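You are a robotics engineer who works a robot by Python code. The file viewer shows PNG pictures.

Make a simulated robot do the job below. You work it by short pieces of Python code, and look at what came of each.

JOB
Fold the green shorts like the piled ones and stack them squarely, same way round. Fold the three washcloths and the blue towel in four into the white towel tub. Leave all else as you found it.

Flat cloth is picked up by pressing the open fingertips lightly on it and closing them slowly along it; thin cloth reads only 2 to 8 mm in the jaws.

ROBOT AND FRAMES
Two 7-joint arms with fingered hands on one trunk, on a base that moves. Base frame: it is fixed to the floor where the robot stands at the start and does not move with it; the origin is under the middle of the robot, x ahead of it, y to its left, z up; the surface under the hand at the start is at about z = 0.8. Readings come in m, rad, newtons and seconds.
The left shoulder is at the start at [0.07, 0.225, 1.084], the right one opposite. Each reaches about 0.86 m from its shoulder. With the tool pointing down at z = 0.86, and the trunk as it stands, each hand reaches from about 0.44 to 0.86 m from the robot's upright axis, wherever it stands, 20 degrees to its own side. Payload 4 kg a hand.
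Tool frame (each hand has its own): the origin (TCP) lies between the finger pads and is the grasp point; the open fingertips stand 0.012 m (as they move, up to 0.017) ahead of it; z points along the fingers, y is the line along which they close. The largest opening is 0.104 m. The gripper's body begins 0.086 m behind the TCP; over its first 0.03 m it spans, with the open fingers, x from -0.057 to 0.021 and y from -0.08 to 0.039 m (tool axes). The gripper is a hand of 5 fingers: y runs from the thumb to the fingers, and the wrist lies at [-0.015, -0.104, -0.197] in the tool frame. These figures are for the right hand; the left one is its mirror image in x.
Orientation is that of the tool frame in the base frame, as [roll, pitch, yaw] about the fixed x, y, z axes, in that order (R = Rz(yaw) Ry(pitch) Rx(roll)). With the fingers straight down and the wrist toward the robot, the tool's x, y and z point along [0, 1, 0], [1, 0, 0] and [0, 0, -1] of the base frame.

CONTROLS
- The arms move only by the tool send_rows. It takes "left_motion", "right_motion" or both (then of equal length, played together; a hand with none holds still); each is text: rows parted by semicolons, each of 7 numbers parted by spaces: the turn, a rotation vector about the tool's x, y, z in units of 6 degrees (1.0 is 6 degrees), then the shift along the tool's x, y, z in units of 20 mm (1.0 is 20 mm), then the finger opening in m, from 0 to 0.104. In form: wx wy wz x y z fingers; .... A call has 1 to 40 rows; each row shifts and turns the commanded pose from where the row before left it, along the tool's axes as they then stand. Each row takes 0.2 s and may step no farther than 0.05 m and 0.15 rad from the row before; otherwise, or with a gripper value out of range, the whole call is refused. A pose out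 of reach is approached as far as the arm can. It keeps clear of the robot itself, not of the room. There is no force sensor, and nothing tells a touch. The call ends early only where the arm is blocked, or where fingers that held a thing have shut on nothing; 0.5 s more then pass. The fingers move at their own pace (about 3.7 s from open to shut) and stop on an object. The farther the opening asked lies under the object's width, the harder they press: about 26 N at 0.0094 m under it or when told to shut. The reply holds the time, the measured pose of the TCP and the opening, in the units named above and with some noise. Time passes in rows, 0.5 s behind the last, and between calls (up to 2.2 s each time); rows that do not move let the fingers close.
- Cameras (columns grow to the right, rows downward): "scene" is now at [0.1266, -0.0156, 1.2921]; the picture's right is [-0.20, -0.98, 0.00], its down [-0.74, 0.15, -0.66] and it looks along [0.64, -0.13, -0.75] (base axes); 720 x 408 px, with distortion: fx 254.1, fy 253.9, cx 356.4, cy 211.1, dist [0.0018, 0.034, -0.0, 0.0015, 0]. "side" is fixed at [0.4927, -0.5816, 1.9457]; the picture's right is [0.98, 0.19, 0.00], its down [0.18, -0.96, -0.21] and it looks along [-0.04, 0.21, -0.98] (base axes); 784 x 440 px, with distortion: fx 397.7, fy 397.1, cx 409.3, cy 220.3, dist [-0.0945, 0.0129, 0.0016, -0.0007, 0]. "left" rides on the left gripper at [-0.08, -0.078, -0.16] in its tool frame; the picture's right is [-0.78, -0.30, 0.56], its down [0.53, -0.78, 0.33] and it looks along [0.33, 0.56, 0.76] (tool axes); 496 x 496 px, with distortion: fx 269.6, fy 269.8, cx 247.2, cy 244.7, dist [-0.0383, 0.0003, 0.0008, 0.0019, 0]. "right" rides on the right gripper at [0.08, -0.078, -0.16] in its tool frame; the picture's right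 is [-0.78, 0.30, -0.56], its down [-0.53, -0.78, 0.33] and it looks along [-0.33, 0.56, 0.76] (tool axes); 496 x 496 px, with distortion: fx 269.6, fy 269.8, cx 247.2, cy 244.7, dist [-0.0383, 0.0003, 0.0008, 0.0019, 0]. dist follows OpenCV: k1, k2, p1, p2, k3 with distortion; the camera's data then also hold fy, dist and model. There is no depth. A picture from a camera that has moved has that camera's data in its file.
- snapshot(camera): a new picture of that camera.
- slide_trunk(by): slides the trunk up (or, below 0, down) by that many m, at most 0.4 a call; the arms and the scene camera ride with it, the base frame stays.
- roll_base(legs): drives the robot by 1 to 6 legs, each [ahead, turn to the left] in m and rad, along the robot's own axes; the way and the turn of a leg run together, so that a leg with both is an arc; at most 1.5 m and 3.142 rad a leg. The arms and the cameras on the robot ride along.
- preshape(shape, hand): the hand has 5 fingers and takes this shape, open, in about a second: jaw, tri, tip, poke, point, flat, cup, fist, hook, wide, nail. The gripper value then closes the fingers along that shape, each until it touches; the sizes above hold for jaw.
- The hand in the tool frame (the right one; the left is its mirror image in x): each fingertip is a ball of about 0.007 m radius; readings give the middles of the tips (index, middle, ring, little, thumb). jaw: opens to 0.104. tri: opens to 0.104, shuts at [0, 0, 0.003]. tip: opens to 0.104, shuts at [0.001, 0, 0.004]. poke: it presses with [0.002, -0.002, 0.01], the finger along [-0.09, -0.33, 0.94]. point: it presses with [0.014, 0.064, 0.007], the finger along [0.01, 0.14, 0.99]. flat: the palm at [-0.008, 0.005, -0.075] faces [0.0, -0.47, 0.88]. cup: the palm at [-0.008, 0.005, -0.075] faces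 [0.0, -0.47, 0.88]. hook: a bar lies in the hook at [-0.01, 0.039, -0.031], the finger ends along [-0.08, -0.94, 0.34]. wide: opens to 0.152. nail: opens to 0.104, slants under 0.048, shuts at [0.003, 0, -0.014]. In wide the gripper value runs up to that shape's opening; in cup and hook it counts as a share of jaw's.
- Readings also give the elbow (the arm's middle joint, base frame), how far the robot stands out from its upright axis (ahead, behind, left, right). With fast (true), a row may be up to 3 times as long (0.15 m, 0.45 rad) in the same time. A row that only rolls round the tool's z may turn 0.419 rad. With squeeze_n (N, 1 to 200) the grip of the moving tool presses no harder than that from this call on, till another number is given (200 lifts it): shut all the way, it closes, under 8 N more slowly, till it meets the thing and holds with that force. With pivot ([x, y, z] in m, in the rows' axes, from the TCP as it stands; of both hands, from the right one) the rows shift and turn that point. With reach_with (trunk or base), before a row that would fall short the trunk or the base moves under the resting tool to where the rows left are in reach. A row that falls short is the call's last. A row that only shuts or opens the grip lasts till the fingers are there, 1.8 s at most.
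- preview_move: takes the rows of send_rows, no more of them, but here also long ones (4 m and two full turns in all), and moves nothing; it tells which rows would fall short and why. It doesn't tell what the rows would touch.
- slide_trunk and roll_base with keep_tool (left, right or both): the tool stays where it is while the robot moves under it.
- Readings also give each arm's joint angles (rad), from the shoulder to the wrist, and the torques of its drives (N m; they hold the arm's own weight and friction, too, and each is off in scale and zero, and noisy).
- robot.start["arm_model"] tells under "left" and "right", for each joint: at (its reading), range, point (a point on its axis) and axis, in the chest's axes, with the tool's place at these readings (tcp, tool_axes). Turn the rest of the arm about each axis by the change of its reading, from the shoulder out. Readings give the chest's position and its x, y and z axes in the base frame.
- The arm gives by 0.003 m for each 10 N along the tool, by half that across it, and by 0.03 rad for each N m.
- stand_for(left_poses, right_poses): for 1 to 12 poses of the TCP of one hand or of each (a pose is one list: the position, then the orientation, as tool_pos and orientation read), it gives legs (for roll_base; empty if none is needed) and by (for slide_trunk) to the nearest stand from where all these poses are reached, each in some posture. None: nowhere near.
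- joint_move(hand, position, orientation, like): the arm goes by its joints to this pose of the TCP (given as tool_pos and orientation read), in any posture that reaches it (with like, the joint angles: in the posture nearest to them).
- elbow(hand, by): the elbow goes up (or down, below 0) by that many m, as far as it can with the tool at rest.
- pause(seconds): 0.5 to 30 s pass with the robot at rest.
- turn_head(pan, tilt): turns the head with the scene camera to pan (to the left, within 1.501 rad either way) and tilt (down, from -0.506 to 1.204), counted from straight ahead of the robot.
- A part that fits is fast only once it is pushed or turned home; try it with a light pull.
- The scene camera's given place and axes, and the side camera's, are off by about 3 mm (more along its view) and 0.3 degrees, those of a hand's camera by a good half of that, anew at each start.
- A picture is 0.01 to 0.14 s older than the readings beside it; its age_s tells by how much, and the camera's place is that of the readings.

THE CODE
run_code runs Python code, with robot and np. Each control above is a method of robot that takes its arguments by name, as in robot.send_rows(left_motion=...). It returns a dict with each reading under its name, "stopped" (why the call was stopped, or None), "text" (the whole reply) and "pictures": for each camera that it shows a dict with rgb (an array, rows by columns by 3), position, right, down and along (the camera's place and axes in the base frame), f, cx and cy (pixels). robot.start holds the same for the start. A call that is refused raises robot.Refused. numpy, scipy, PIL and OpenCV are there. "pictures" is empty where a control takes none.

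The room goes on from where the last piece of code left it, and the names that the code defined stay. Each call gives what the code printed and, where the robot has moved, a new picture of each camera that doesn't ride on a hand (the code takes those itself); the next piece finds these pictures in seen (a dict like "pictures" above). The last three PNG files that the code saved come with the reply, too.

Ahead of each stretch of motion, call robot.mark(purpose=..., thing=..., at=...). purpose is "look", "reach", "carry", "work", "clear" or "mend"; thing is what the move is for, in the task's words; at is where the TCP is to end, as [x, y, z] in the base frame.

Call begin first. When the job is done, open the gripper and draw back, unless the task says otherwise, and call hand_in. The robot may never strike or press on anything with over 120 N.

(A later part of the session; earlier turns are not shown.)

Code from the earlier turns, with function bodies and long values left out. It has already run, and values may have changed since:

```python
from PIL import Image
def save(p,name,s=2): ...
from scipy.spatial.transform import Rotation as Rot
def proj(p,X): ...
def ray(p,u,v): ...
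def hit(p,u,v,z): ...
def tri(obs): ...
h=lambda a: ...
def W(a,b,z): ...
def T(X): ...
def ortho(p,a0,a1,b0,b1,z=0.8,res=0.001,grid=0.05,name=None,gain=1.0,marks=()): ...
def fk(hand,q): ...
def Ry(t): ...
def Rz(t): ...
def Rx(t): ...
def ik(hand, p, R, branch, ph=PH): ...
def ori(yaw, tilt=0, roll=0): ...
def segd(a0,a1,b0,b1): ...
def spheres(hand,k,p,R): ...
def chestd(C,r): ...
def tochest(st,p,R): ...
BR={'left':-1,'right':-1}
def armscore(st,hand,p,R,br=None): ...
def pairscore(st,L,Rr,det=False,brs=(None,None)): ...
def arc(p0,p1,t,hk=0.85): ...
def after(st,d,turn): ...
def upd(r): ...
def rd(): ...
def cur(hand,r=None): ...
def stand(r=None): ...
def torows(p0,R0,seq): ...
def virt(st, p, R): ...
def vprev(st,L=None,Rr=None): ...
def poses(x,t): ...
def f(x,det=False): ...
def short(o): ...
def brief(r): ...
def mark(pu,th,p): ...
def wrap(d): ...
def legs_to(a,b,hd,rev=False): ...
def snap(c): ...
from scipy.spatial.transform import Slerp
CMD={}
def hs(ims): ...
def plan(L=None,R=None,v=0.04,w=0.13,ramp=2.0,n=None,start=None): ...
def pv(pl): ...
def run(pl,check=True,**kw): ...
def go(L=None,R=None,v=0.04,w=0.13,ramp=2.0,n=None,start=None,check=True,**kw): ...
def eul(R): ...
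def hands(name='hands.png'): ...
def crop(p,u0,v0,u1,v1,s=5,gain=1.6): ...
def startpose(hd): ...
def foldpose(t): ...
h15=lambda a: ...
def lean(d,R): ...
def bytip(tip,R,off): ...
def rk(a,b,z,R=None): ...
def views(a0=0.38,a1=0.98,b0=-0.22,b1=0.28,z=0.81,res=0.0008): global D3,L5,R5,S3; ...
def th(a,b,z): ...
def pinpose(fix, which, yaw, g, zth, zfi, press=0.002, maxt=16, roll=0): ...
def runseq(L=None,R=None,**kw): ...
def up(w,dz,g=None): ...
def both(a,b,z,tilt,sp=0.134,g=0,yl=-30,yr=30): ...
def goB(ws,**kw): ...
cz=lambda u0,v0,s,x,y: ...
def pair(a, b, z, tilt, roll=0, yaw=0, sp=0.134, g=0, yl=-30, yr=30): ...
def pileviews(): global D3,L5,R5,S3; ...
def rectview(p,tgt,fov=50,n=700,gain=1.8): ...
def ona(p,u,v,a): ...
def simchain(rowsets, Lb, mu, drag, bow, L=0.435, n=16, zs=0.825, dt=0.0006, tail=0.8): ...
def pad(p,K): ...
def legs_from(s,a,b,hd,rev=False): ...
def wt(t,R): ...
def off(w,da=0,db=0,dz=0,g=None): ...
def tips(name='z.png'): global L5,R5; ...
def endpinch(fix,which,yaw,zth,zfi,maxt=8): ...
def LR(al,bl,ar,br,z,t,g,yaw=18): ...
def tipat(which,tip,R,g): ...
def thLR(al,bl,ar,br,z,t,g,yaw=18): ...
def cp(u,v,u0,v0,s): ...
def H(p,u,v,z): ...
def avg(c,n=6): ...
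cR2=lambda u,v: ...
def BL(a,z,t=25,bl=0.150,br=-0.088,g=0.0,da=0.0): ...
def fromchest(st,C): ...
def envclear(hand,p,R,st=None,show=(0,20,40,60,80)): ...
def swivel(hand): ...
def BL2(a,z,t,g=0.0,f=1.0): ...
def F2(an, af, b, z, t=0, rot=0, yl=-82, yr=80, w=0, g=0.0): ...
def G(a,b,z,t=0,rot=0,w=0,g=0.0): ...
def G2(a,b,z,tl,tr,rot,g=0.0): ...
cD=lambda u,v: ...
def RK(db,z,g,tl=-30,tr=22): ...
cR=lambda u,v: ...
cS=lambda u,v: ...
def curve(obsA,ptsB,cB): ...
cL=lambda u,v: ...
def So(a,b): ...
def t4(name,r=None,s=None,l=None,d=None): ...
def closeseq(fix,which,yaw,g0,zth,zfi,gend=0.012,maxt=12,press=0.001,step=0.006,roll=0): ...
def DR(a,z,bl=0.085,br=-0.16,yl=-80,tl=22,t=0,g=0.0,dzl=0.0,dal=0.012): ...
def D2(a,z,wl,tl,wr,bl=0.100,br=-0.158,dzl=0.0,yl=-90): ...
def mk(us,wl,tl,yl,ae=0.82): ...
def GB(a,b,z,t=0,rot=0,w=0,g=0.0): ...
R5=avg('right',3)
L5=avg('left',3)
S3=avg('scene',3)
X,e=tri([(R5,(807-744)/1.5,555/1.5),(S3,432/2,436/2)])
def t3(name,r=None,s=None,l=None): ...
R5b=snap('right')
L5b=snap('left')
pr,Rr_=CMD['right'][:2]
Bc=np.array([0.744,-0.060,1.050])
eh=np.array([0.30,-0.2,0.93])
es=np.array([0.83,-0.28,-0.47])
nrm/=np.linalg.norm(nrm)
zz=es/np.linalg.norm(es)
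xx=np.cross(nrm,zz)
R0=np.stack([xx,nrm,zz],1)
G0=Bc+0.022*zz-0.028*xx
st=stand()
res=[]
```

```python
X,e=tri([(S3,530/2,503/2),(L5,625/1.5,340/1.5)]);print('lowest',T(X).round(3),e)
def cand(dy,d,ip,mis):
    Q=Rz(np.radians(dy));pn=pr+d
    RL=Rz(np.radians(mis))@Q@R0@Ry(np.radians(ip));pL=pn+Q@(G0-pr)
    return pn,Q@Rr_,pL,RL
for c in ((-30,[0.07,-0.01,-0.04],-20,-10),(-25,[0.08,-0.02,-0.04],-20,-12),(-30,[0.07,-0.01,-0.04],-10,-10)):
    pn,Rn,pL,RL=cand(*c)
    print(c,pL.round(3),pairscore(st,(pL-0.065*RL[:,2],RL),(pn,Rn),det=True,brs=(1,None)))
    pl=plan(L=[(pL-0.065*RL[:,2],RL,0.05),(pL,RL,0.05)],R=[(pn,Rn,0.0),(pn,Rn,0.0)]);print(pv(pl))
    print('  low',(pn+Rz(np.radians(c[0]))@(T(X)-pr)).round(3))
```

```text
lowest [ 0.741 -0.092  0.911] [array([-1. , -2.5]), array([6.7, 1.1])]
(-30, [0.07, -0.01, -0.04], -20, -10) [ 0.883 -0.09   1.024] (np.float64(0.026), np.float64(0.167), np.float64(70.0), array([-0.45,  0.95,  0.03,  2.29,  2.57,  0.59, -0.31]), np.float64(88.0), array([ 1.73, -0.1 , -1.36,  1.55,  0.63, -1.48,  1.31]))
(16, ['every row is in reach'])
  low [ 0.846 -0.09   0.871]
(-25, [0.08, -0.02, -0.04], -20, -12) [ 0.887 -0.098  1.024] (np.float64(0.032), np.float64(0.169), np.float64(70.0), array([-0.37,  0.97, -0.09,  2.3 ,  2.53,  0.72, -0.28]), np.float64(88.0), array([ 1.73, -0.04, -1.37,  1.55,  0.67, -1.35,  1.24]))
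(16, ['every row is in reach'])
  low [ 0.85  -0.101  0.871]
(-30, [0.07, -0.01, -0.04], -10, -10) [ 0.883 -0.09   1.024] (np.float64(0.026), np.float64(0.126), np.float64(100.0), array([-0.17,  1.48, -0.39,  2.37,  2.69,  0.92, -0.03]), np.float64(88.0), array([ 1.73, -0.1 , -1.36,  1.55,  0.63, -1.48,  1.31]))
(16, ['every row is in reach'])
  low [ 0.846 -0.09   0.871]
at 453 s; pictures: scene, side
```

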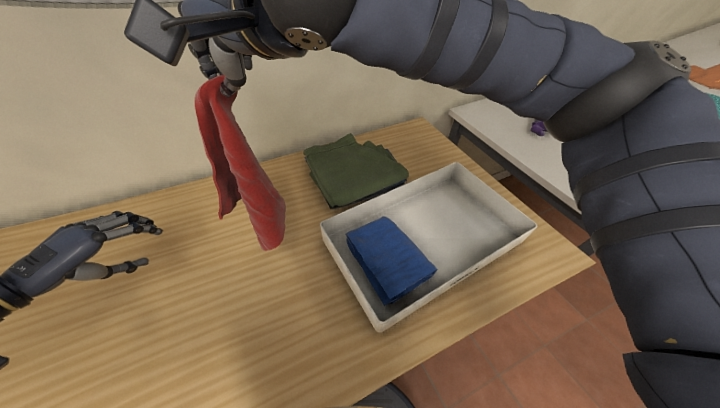

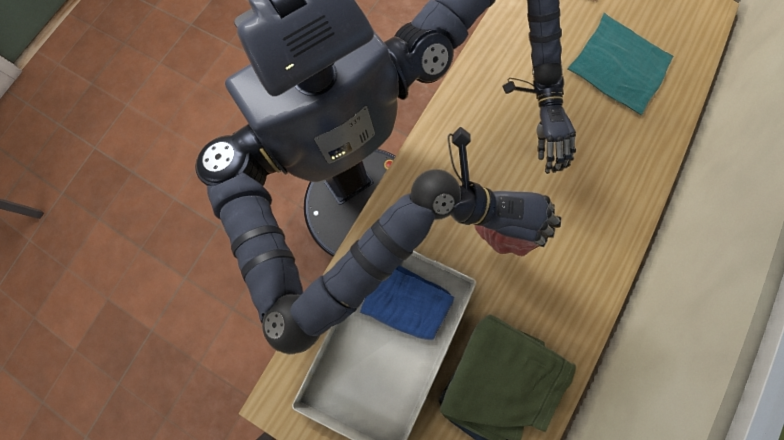

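```python
pn,Rn,pL,RL=cand(-28,[0.075,-0.015,-0.04],-20,-10)
pre=pL-0.07*RL[:,2]
def HH(a,z,t=0,bl=0.085,br=-0.155,g=0.0): return [((a,bl,z),wt(t,ori(-16,0,-20)),g),((a,br,z),wt(t,ori(14,0,4)),g)]
def mid(Ra,Rb,u): return Slerp([0,1],Rot.from_matrix([Ra,Rb]))(u).as_matrix()
hold=HH(0.72,1.14)
tailL=[(pL,RL,0.05),((0.82,0.02,1.07),mid(RL,hold[0][1],0.5),0),hold[0],HH(0.68,1.08)[0],HH(0.80,0.93,10)[0],HH(0.70,0.84,-30)[0]]
tailR=[(pn,Rn,0),((0.79,-0.17,1.18),mid(Rn,hold[1][1],0.5),0),hold[1],HH(0.68,1.08)[1],HH(0.80,0.93,10)[1],HH(0.70,0.84,-30)[1]]
for name,via in (('direct',[]),('back',[((0.80,0.045,1.0),ori(-50,18),0.05)]),('back2',[((0.81,0.04,1.01),mid(ori(-50,15),RL,0.25),0.05)])):
    Lw=via+[(pre,RL,0.05)]+tailL;Rw=[(pr+0.5*(pn-pr),mid(Rr_,Rn,0.5),0)]*len(via)+[(pn,Rn,0)]+tailR
    n,o=pv(plan(L=Lw,R=Rw));print(name,n,short(o))
for s in (hold,HH(0.68,1.08),HH(0.80,0.93,10),HH(0.70,0.84,-30)): print(pairscore(st,(np.array(s[0][0]),s[0][1]),(np.array(s[1][0]),s[1][1]),det=True))
```

```text
direct 39 lrow 27, 28 (row 27: joint 4 at its end (1 is at the shoulder); short b
back 42 lrow 29, 30, 31 (row 29: joint 4 at its end (1 is at the shoulder); sho
back2 40 lrow 28, 29 (row 28: joint 4 at its end (1 is at the shoulder); short b
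(np.float64(0.02), np.float64(0.135), np.float64(52.0), array([-0.59,  1.11,  1.3 ,  2.41,  1.63, -1.58,  0.75]), np.float64(88.0), array([ 1.71,  0.11, -1.36,  1.81,  1.24, -1.37,  1.07]))
-1
(np.float64(0.042), np.float64(0.135), np.float64(52.0), array([-0.5 ,  0.66,  0.62,  2.22,  1.01, -1.08,  0.24]), np.float64(94.0), array([ 1.44,  0.05, -1.79,  1.61,  0.65, -0.92,  1.25]))
(np.float64(0.03), np.float64(0.135), np.float64(70.0), array([-0.58,  0.88,  0.4 ,  2.03,  1.29, -1.29,  0.48]), np.float64(94.0), array([ 1.35, -0.04, -1.83,  1.34,  1.44, -1.06,  0.81]))
at 453 s; pictures: scene, side
```

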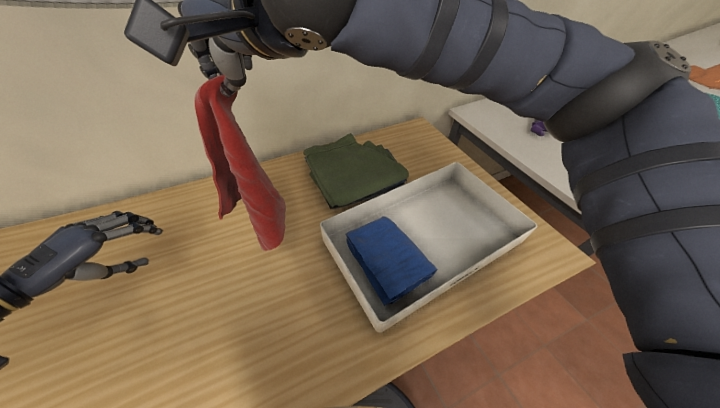

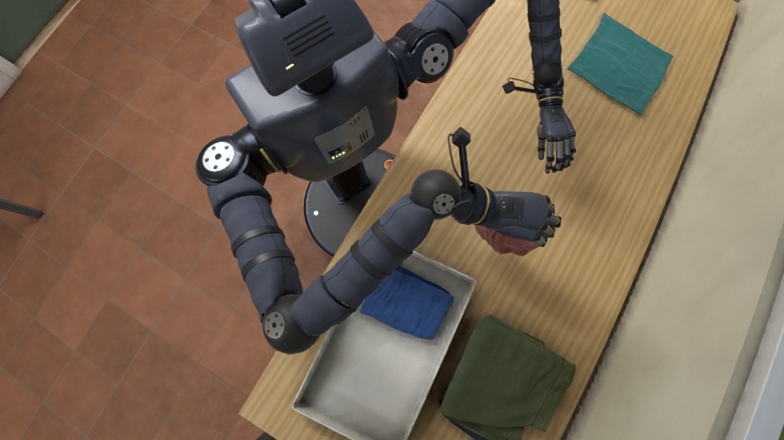

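```python
mark('mend','red washcloth',pL)
r=go(L=[(pre,RL,0.056)],R=[(pn,Rn,0.0)],w=0.11,ramp=3)
r=robot.pause(seconds=1.0);upd(r)
L5,R5=hands();S3=snap('scene');Image.fromarray(S3['rgb']).resize((1440,816),Image.LANCZOS).save('s.png')
```

```text
t 457.0 stopped None stand [0.267, -0.104, -25.423, 1.224]
  left [0.8483, -0.0344, 1.0357] y [0.85, 0.52, 0.08] z [0.52, -0.84, -0.14] g 0.0552 el [0.6, 0.35, 1.19]
     q [0.721, 1.473, -1.454, 2.316, 2.363, 1.08, 0.33] tq [4.96, 7.56, 5.68, 3.69, -1.26, 0.68, 0.08]
  right [0.8548, -0.1651, 1.2213] y [0.88, -0.09, 0.47] z [0.47, -0.05, -0.88] g 0.009 el [0.53, -0.44, 1.32]
     q [1.857, -0.054, -1.485, 1.548, 0.752, -1.347, 1.379] tq [23.94, 3.21, 5.69, -2.55, -0.87, 0.4, -0.07]
   err left [-1.4, 0.7, 1.4] mm 0.43 deg
   err right [-0.2, -0.1, 1.3] mm 0.09 deg
at 458 s; pictures: scene, side, hands.png, s.png
```

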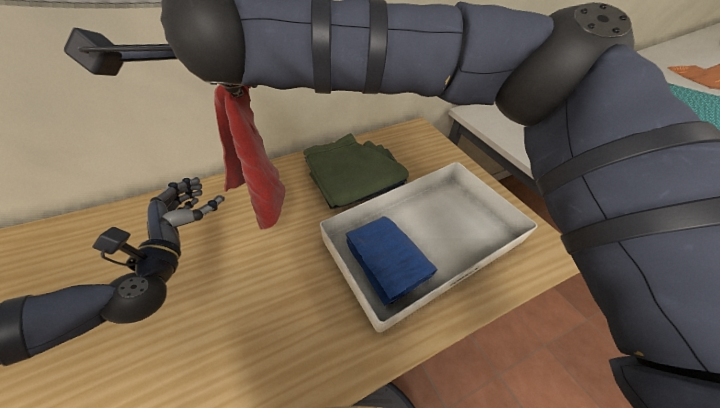

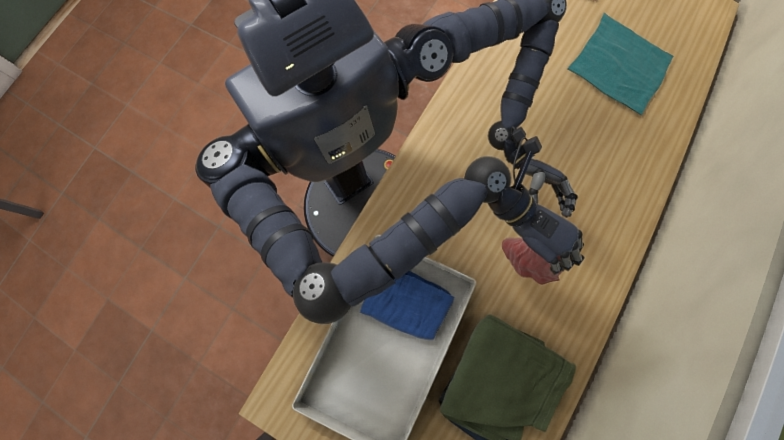

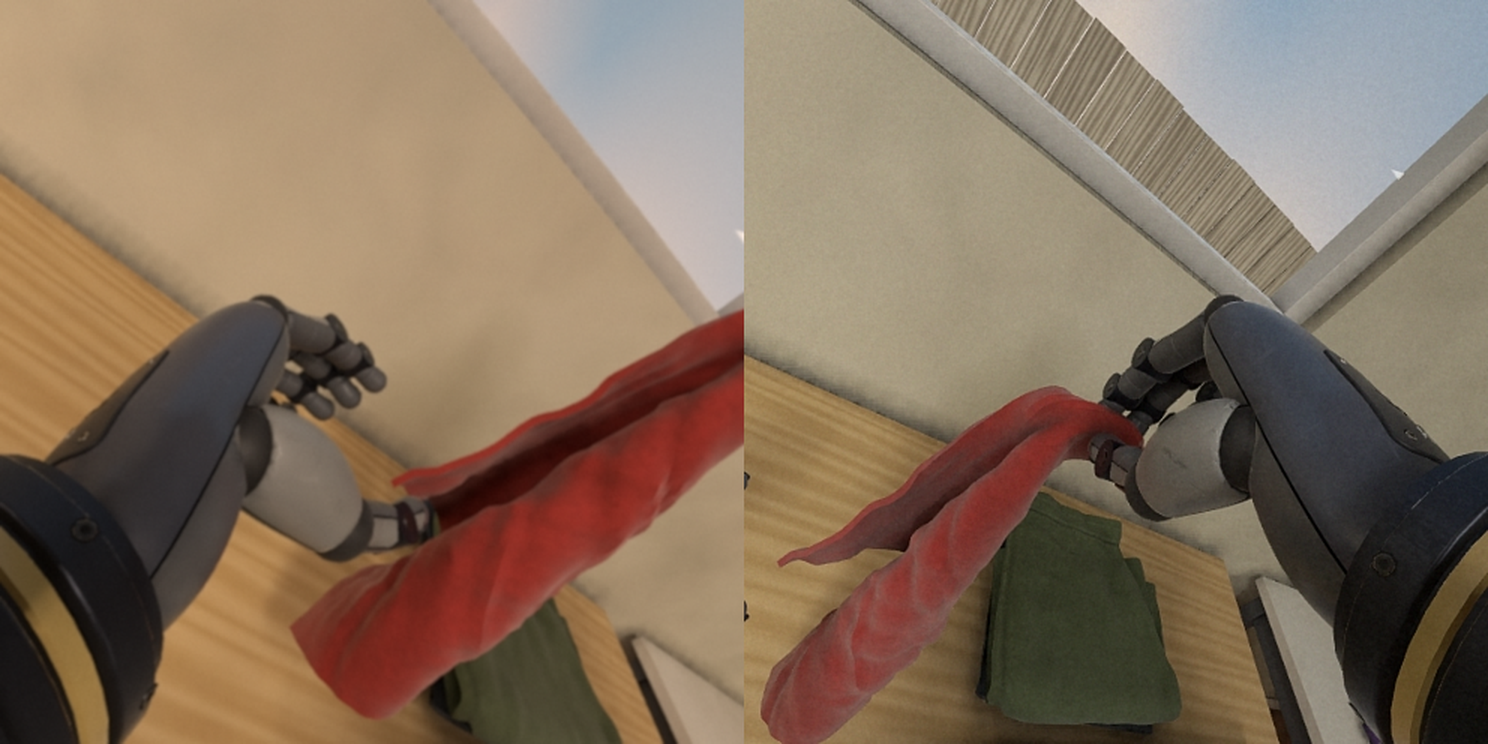

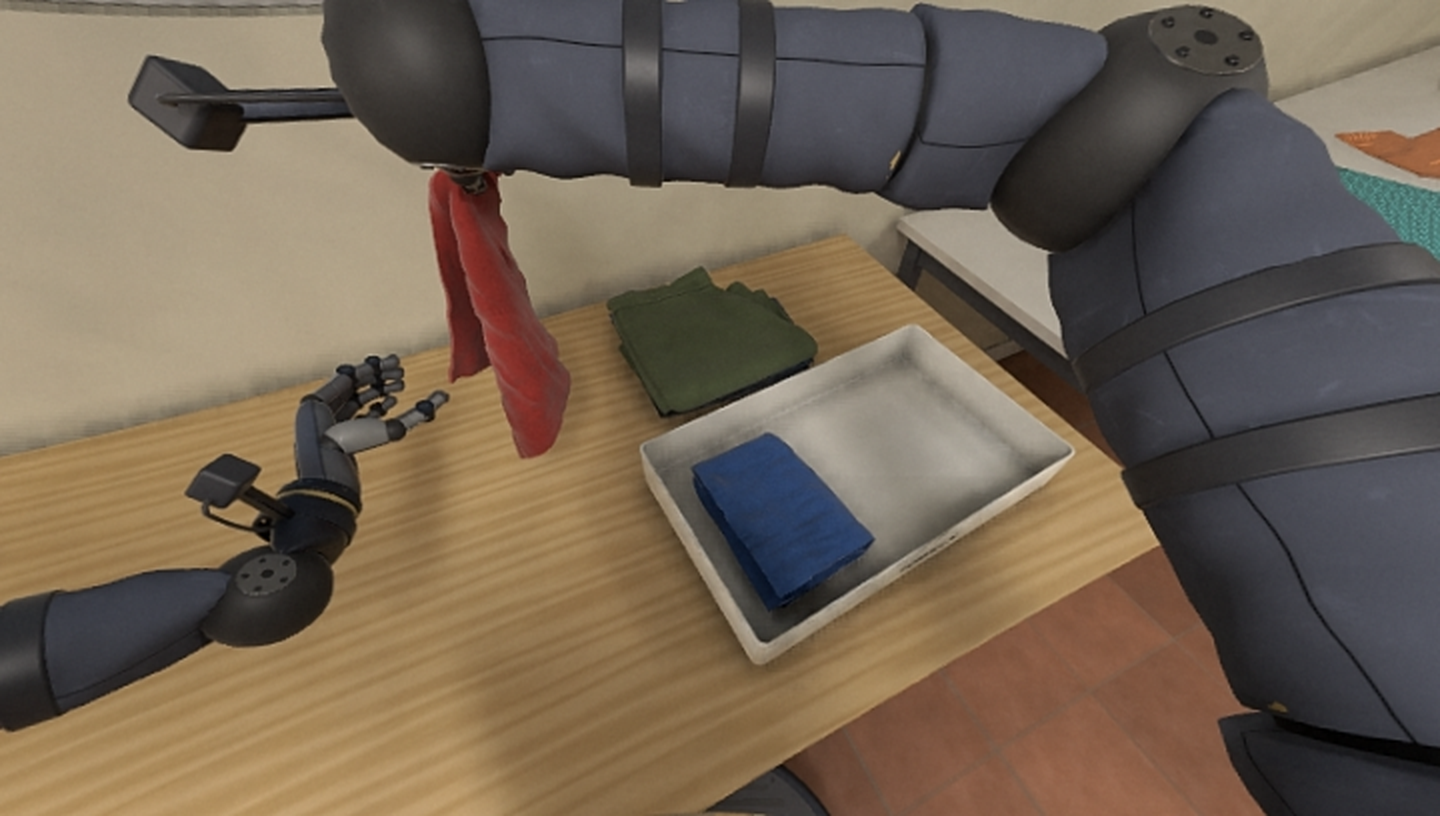

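```python
R5=avg('right',3);L5=avg('left',3);S3=avg('scene',3)
Image.fromarray(hs([crop(L5,220,230,380,410,4,1.4),crop(R5,0,250,180,430,4,1.8)])).save('z.png')
Image.fromarray(crop(S3,180,120,300,240,6,1.4)).save('z2.png')
X,e=tri([(R5,(778-744)/1.5,563/1.5),(S3,450/2,382/2),(L5,393/1.5,483/1.5)]);p,R_=cur('left');print(T(X).round(4),e,(R_.T@(T(X)-p)).round(4))
```

```text
[ 0.8607 -0.0642  1.0107] [array([-6.5,  1. ]), array([ 1.8, -1.8]), array([-0.7,  0.4])] [ 0.0191 -0.0068  0.0351]
at 458 s; pictures: z.png, z2.png
```

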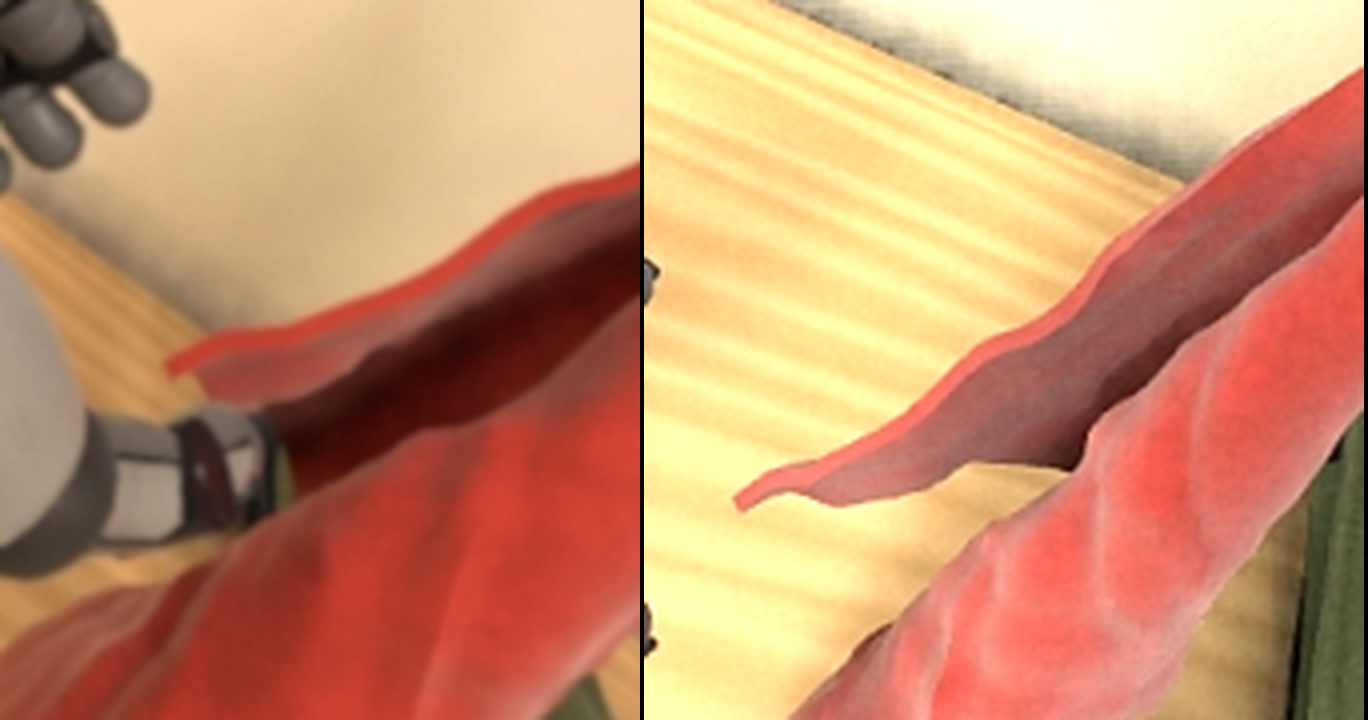

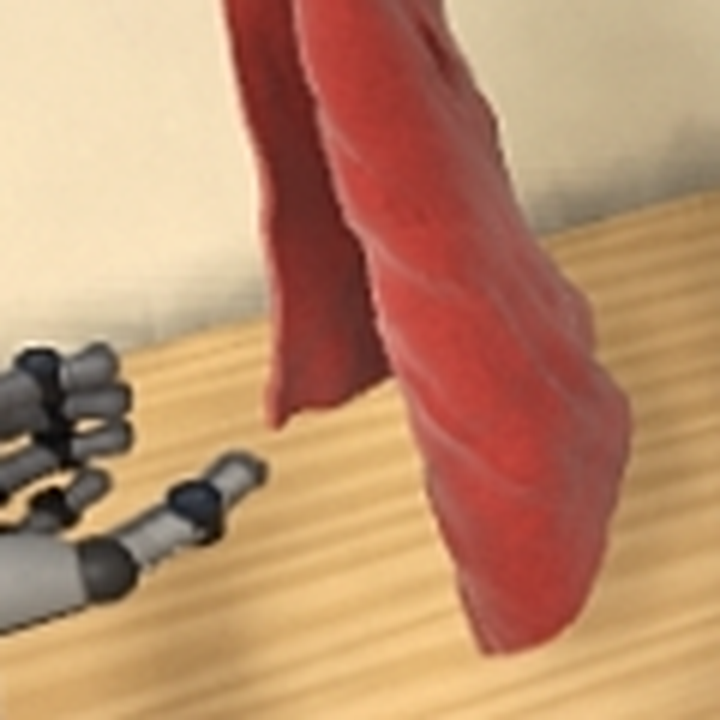

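```python
p,R_,_=CMD['left'];pg=p+R_@np.array([0.003,-0.003,0.062])
r=go(L=[(pg,R_,0.042)],v=0.018)
tips('z2.png')
r=runseq(L=[(pg,R_,0.0)]*2)
print([l for l in r['text'].split('\n') if 'tip' in l][0])
L5,R5=hands()
```

```text
t 459.7 stopped None stand [0.267, -0.104, -25.423, 1.224]
  left [0.8778, -0.088, 1.0231] y [0.85, 0.52, 0.08] z [0.52, -0.84, -0.14] g 0.042 el [0.64, 0.31, 1.14]
     q [0.768, 1.265, -1.41, 2.197, 2.466, 1.091, 0.194] tq [7.67, 6.81, 6.74, 3.38, -1.4, 0.3, 0.01]
  right [0.8546, -0.1651, 1.221] y [0.88, -0.09, 0.47] z [0.47, -0.05, -0.88] g 0.009 el [0.53, -0.44, 1.32]
     q [1.855, -0.054, -1.485, 1.55, 0.75, -1.347, 1.379] tq [23.9, 4.01, 5.56, -2.35, -0.78, 0.55, -0.07]
   err left [-1.4, 0.4, 1.0] mm 0.36 deg
t 462.2 stopped None stand [0.267, -0.104, -25.427, 1.224]
  left [0.8781, -0.0881, 1.0228] y [0.85, 0.52, 0.08] z [0.52, -0.84, -0.14] g 0.0 el [0.64, 0.31, 1.14]
     q [0.768, 1.264, -1.41, 2.196, 2.466, 1.091, 0.195] tq [7.32, 7.16, 6.34, 3.53, -1.38, 0.59, 0.06]
  right [0.8547, -0.1652, 1.2209] y [0.88, -0.09, 0.47] z [0.47, -0.05, -0.88] g 0.009 el [0.53, -0.44, 1.32]
     q [1.855, -0.054, -1.485, 1.55, 0.75, -1.347, 1.379] tq [24.17, 4.02, 5.44, -2.36, -0.74, 0.46, -0.08]
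   err left [-1.1, 0.3, 0.7] mm 0.36 deg
left_fingertips: [[-0.0032, 0.0034, 0.0039], [0.0106, 0.0042, 0.0038], [0.0284, -0.0008, 0.0015], [0.0435, 0.0023, -0.0131], [0.0009, -0.0117, 0.0045]]
at 463 s; pictures: scene, side, z2.png, hands.png
```

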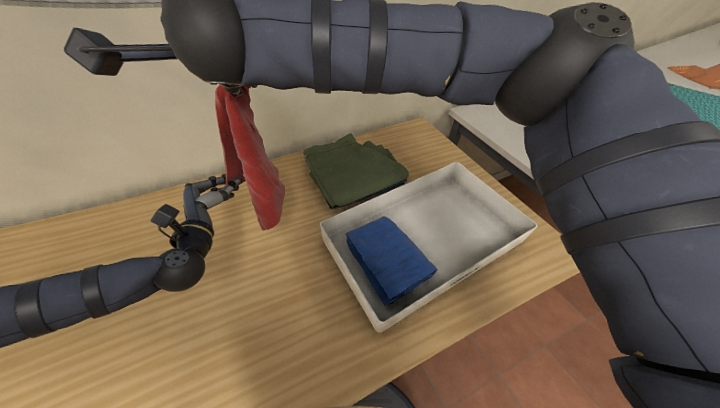

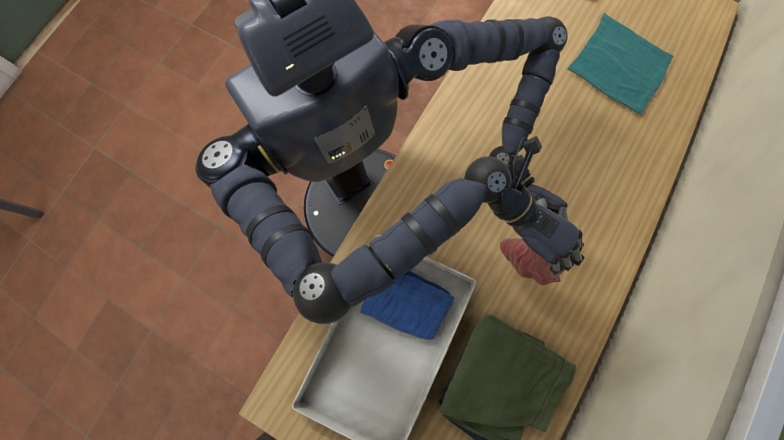

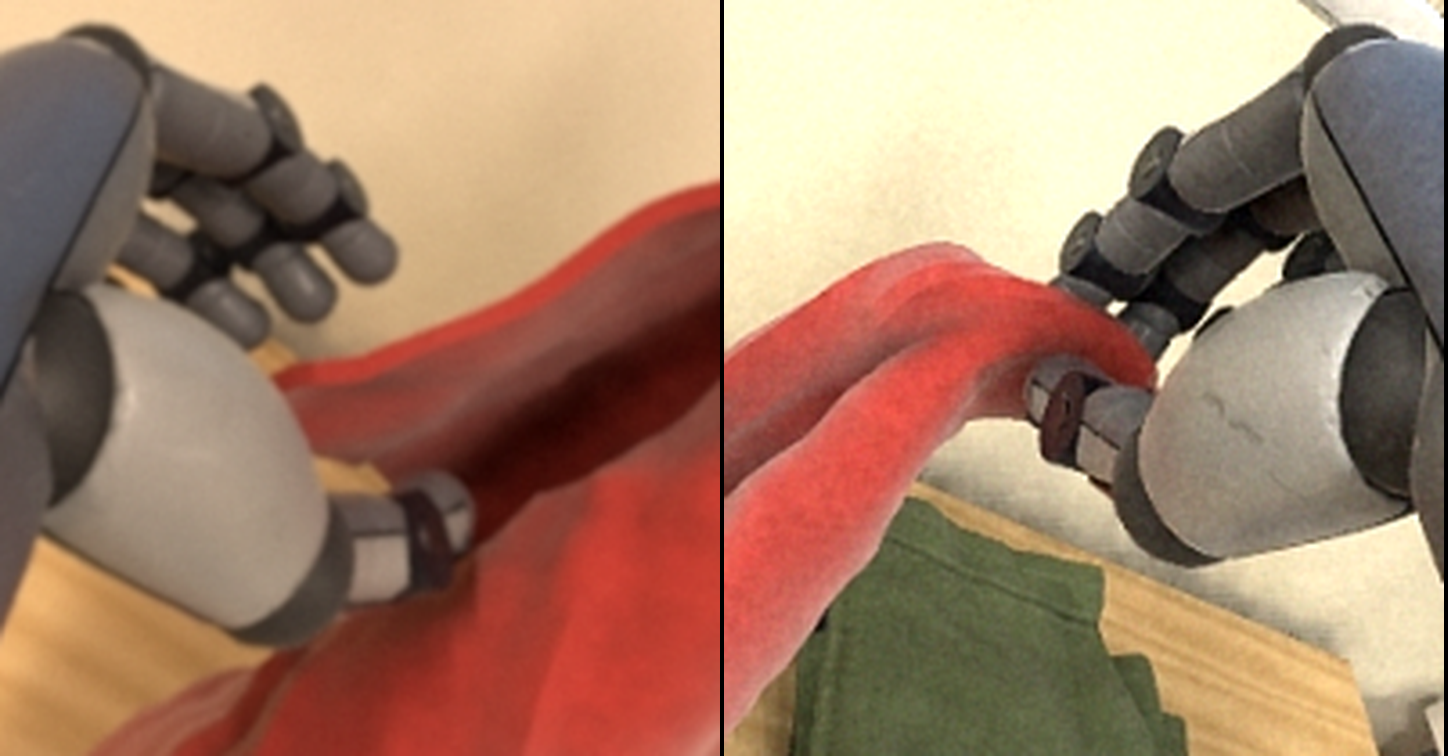

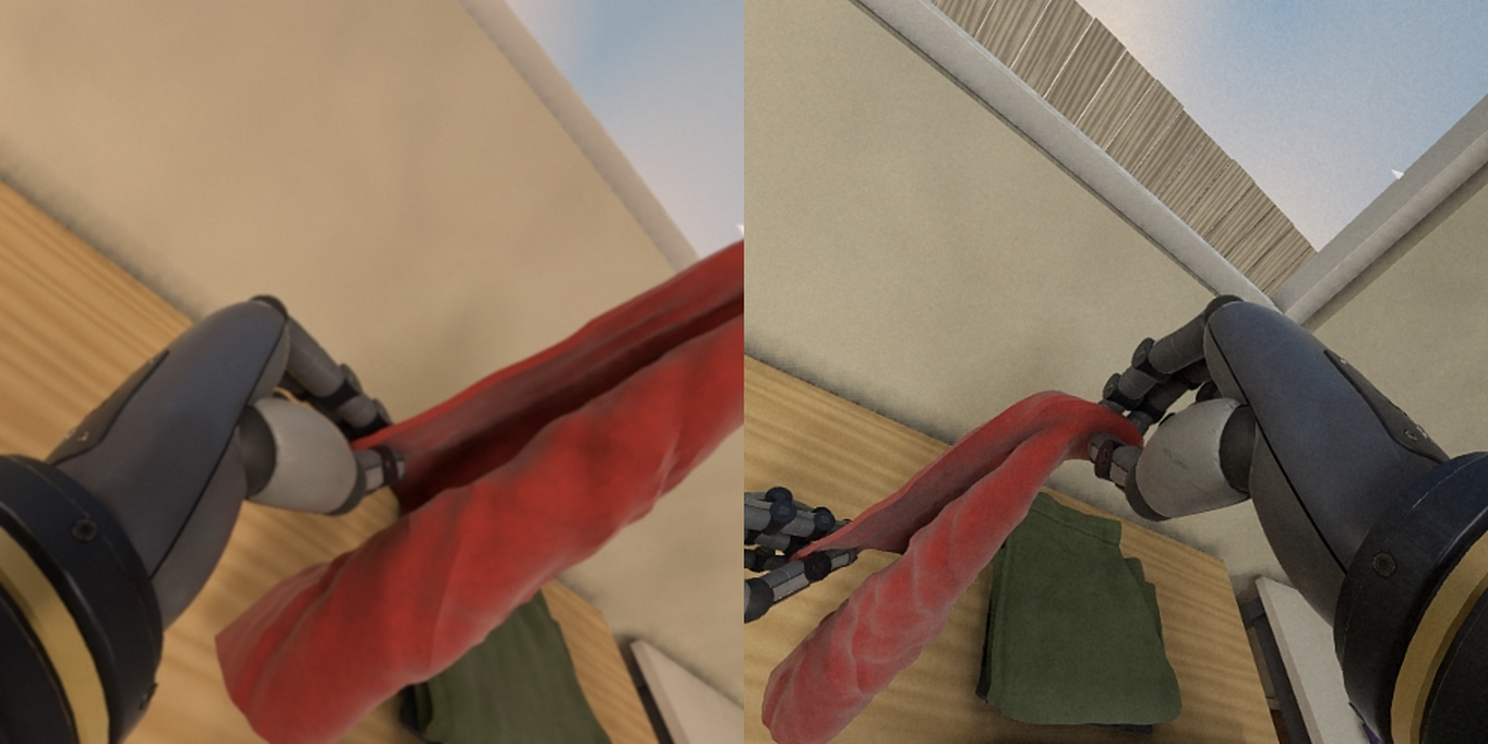

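```python
def HH(a,z,t=0,b=-0.04,rot=-14,sp=0.238,g=0.0,dzl=0.0,lr=-18):
    Q=Rz(np.radians(rot));c=np.array([a,b,z]);h=Q@np.array([0,sp/2,0])
    return [(c+h+[0,0,dzl],Q@wt(t,ori(-8,0,lr)),g),(c-h,Q@wt(t,ori(12,0,4)),g)]
hold=HH(0.72,1.135)
RLc=CMD['left'][1];Rc=CMD['right'][1]
seq=[[((0.845,0.005,1.06),mid(RLc,hold[0][1],0.4),0.0),((0.80,-0.165,1.195),mid(Rc,hold[1][1],0.4),0.0)],hold]
print([np.linalg.norm(np.array(s[0][0])-s[1][0]).round(3) for s in seq])
rest=[HH(0.70,1.075),HH(0.76,1.0,5),HH(0.83,0.93,10),HH(0.76,0.88,30),HH(0.71,0.835,40)]
n,o=pv(plan(L=[x[0] for x in seq+rest],R=[x[1] for x in seq+rest]));print(n,o)
pl=plan(L=[x[0] for x in seq],R=[x[1] for x in seq]);print([round(float(np.linalg.norm(a[0]-b[0])),3) for a,b in zip(pl[0]['left'],pl[0]['right'])])
```

```text
[np.float64(0.222), np.float64(0.238)]
24 ['every row is in reach']
[0.213, 0.214, 0.215, 0.218, 0.221, 0.223, 0.225, 0.228, 0.231, 0.233, 0.236, 0.237, 0.238]
at 464 s; pictures: scene, side
```

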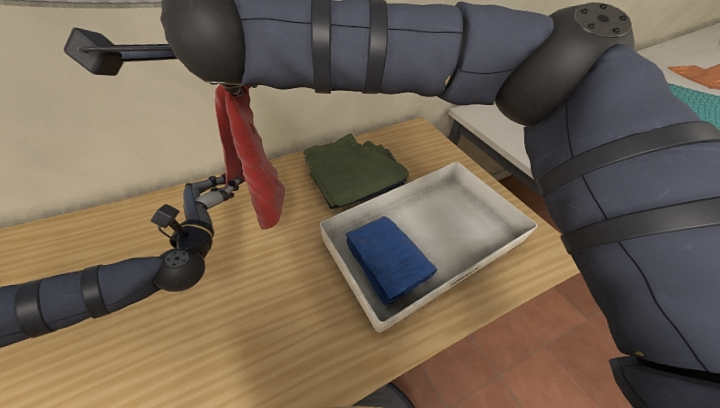

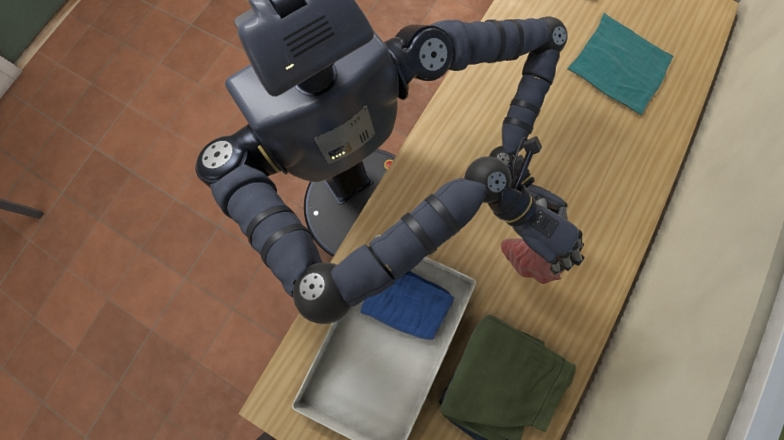

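```python
mark('mend','red washcloth',hold[1][0])
r=goB(seq,w=0.11,ramp=2.5)
L5,R5=hands();S3=snap('scene');Image.fromarray(S3['rgb']).resize((1440,816),Image.LANCZOS).save('s.png')
```

```text
t 468.0 stopped None stand [0.267, -0.104, -25.423, 1.225]
  left [0.7468, 0.0755, 1.1358] y [0.93, -0.37, 0.0] z [-0.11, -0.29, -0.95] g 0.0 el [0.42, 0.33, 1.43]
     q [0.564, 2.398, -0.693, 2.327, 2.398, -0.48, 0.103] tq [0.61, 9.4, 5.67, -3.86, -0.38, 0.78, 0.02]
  right [0.6911, -0.1553, 1.1348] y [1.0, -0.04, 0.0] z [0.01, 0.07, -1.0] g 0.0086 el [0.52, -0.48, 1.31]
     q [1.826, 0.087, -1.445, 1.923, 1.222, -1.484, 1.487] tq [22.48, 3.21, 5.11, -2.97, -0.41, 0.09, -0.18]
   err left [-2.0, 0.0, 0.8] mm 0.22 deg
   err right [-0.1, 0.1, -0.2] mm 0.3 deg
at 469 s; pictures: scene, side, hands.png, s.png
```

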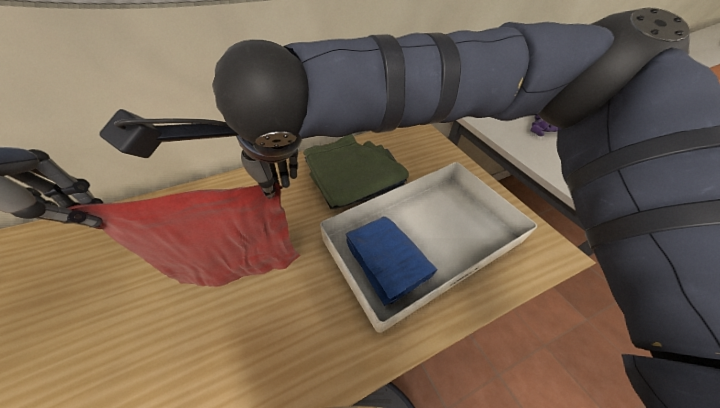

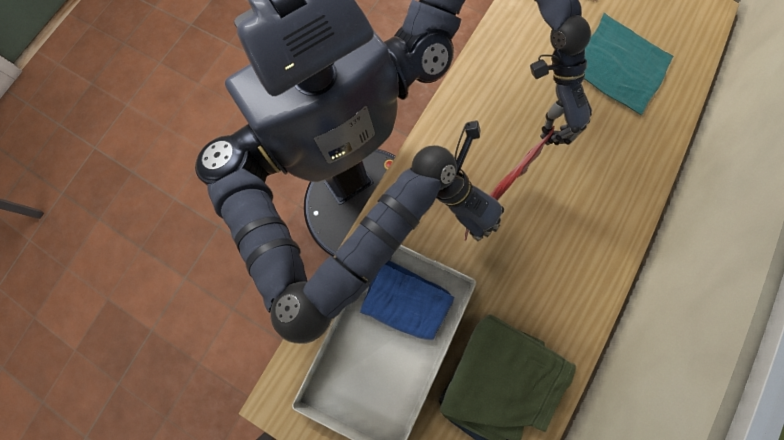

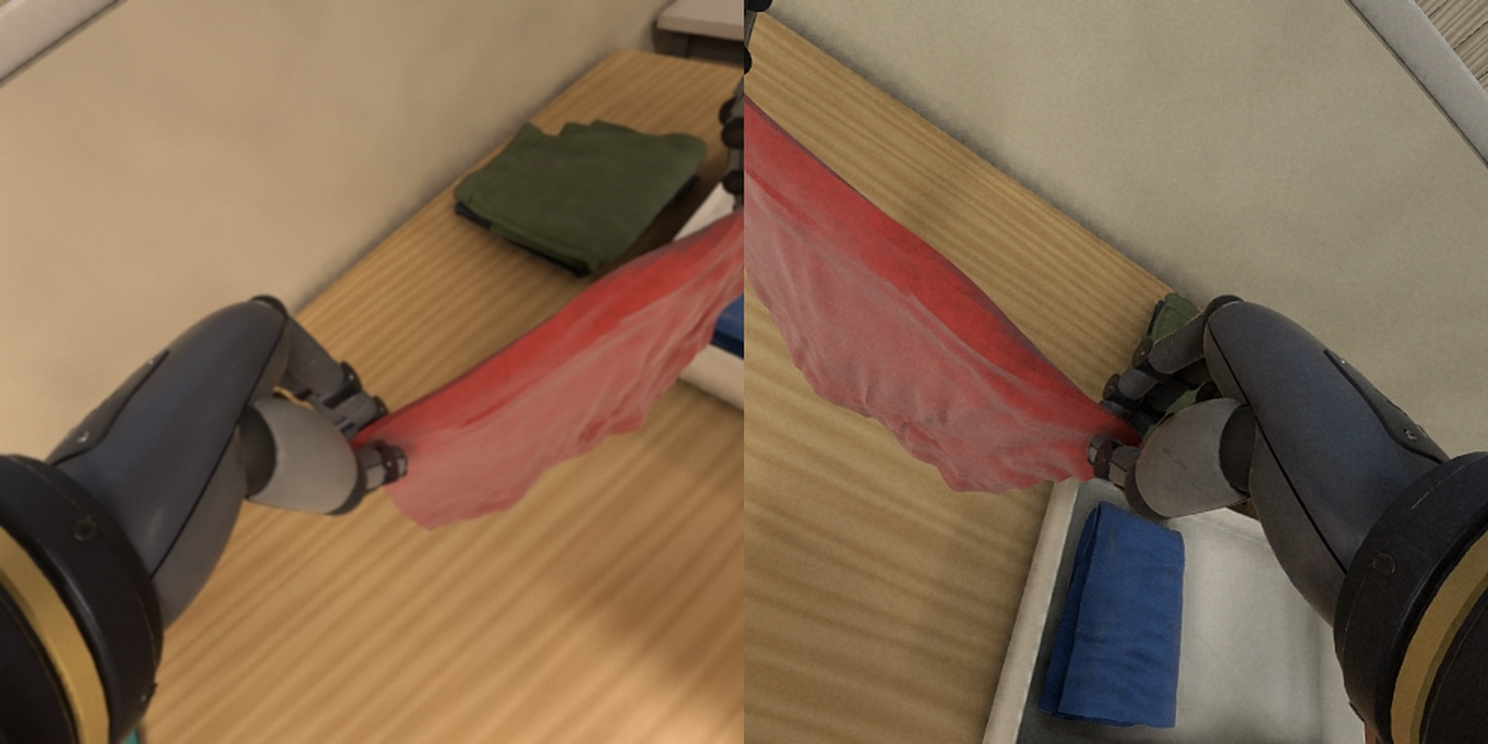

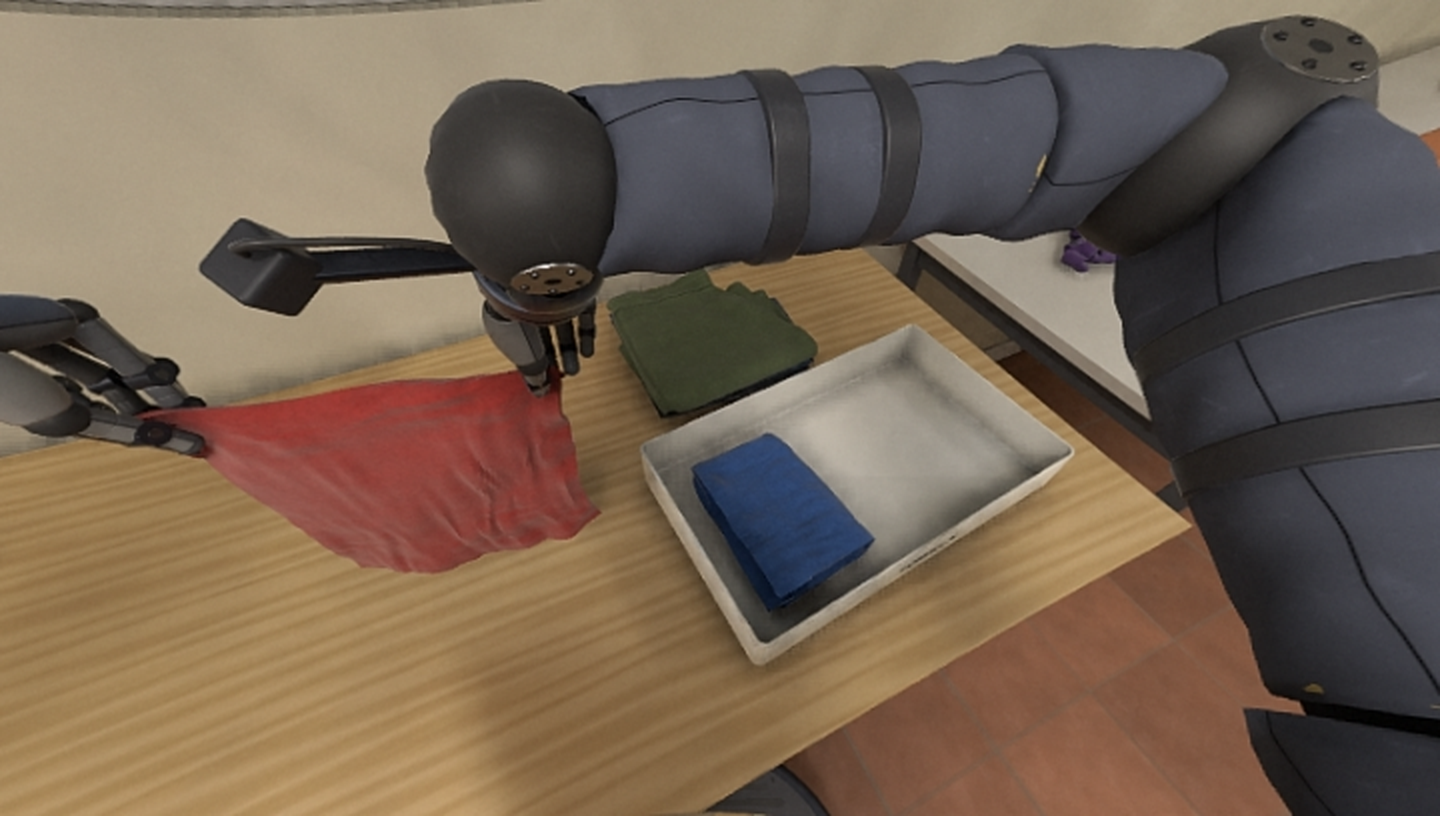

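```python
kw=dict(dzl=0.018,sp=0.24,lr=-14)
seq=[HH(0.695,1.06,-5,**kw),HH(0.705,1.03,-8,**kw),HH(0.765,0.975,-6,**kw),HH(0.835,0.915,0,**kw)]
rest=[HH(0.80,0.90,20,**kw),HH(0.74,0.835,40,sp=0.24)]
n,o=pv(plan(L=[x[0] for x in seq+rest],R=[x[1] for x in seq+rest]));print(n,o)
assert o[0].startswith('every')
r=goB(seq,v=0.026)
views(0.55,1.0,-0.28,0.2,z=0.803,res=0.00065)
```

```text
15 ['every row is in reach']
t 474.4 stopped None stand [0.267, -0.104, -25.427, 1.225]
  left [0.8623, 0.0768, 0.934] y [0.93, -0.37, 0.0] z [-0.09, -0.23, -0.97] g 0.0 el [0.65, 0.25, 1.39]
     q [-0.55, 2.251, -0.365, 1.96, 1.801, 0.183, 0.583] tq [8.21, 10.51, 3.56, -2.21, -0.27, 0.61, -0.07]
  right [0.8053, -0.1564, 0.9152] y [1.0, -0.03, -0.0] z [0.0, 0.06, -1.0] g 0.0086 el [0.54, -0.44, 1.16]
     q [1.381, -0.051, -1.707, 1.452, 0.787, -1.134, 1.321] tq [24.91, 0.52, 4.56, 0.09, -0.55, 0.09, -0.12]
   err left [-1.7, 0.3, 1.0] mm 0.33 deg
   err right [-0.7, 0.0, 0.2] mm 0.31 deg
at 475 s; pictures: scene, side, hands.png, o1.png
```

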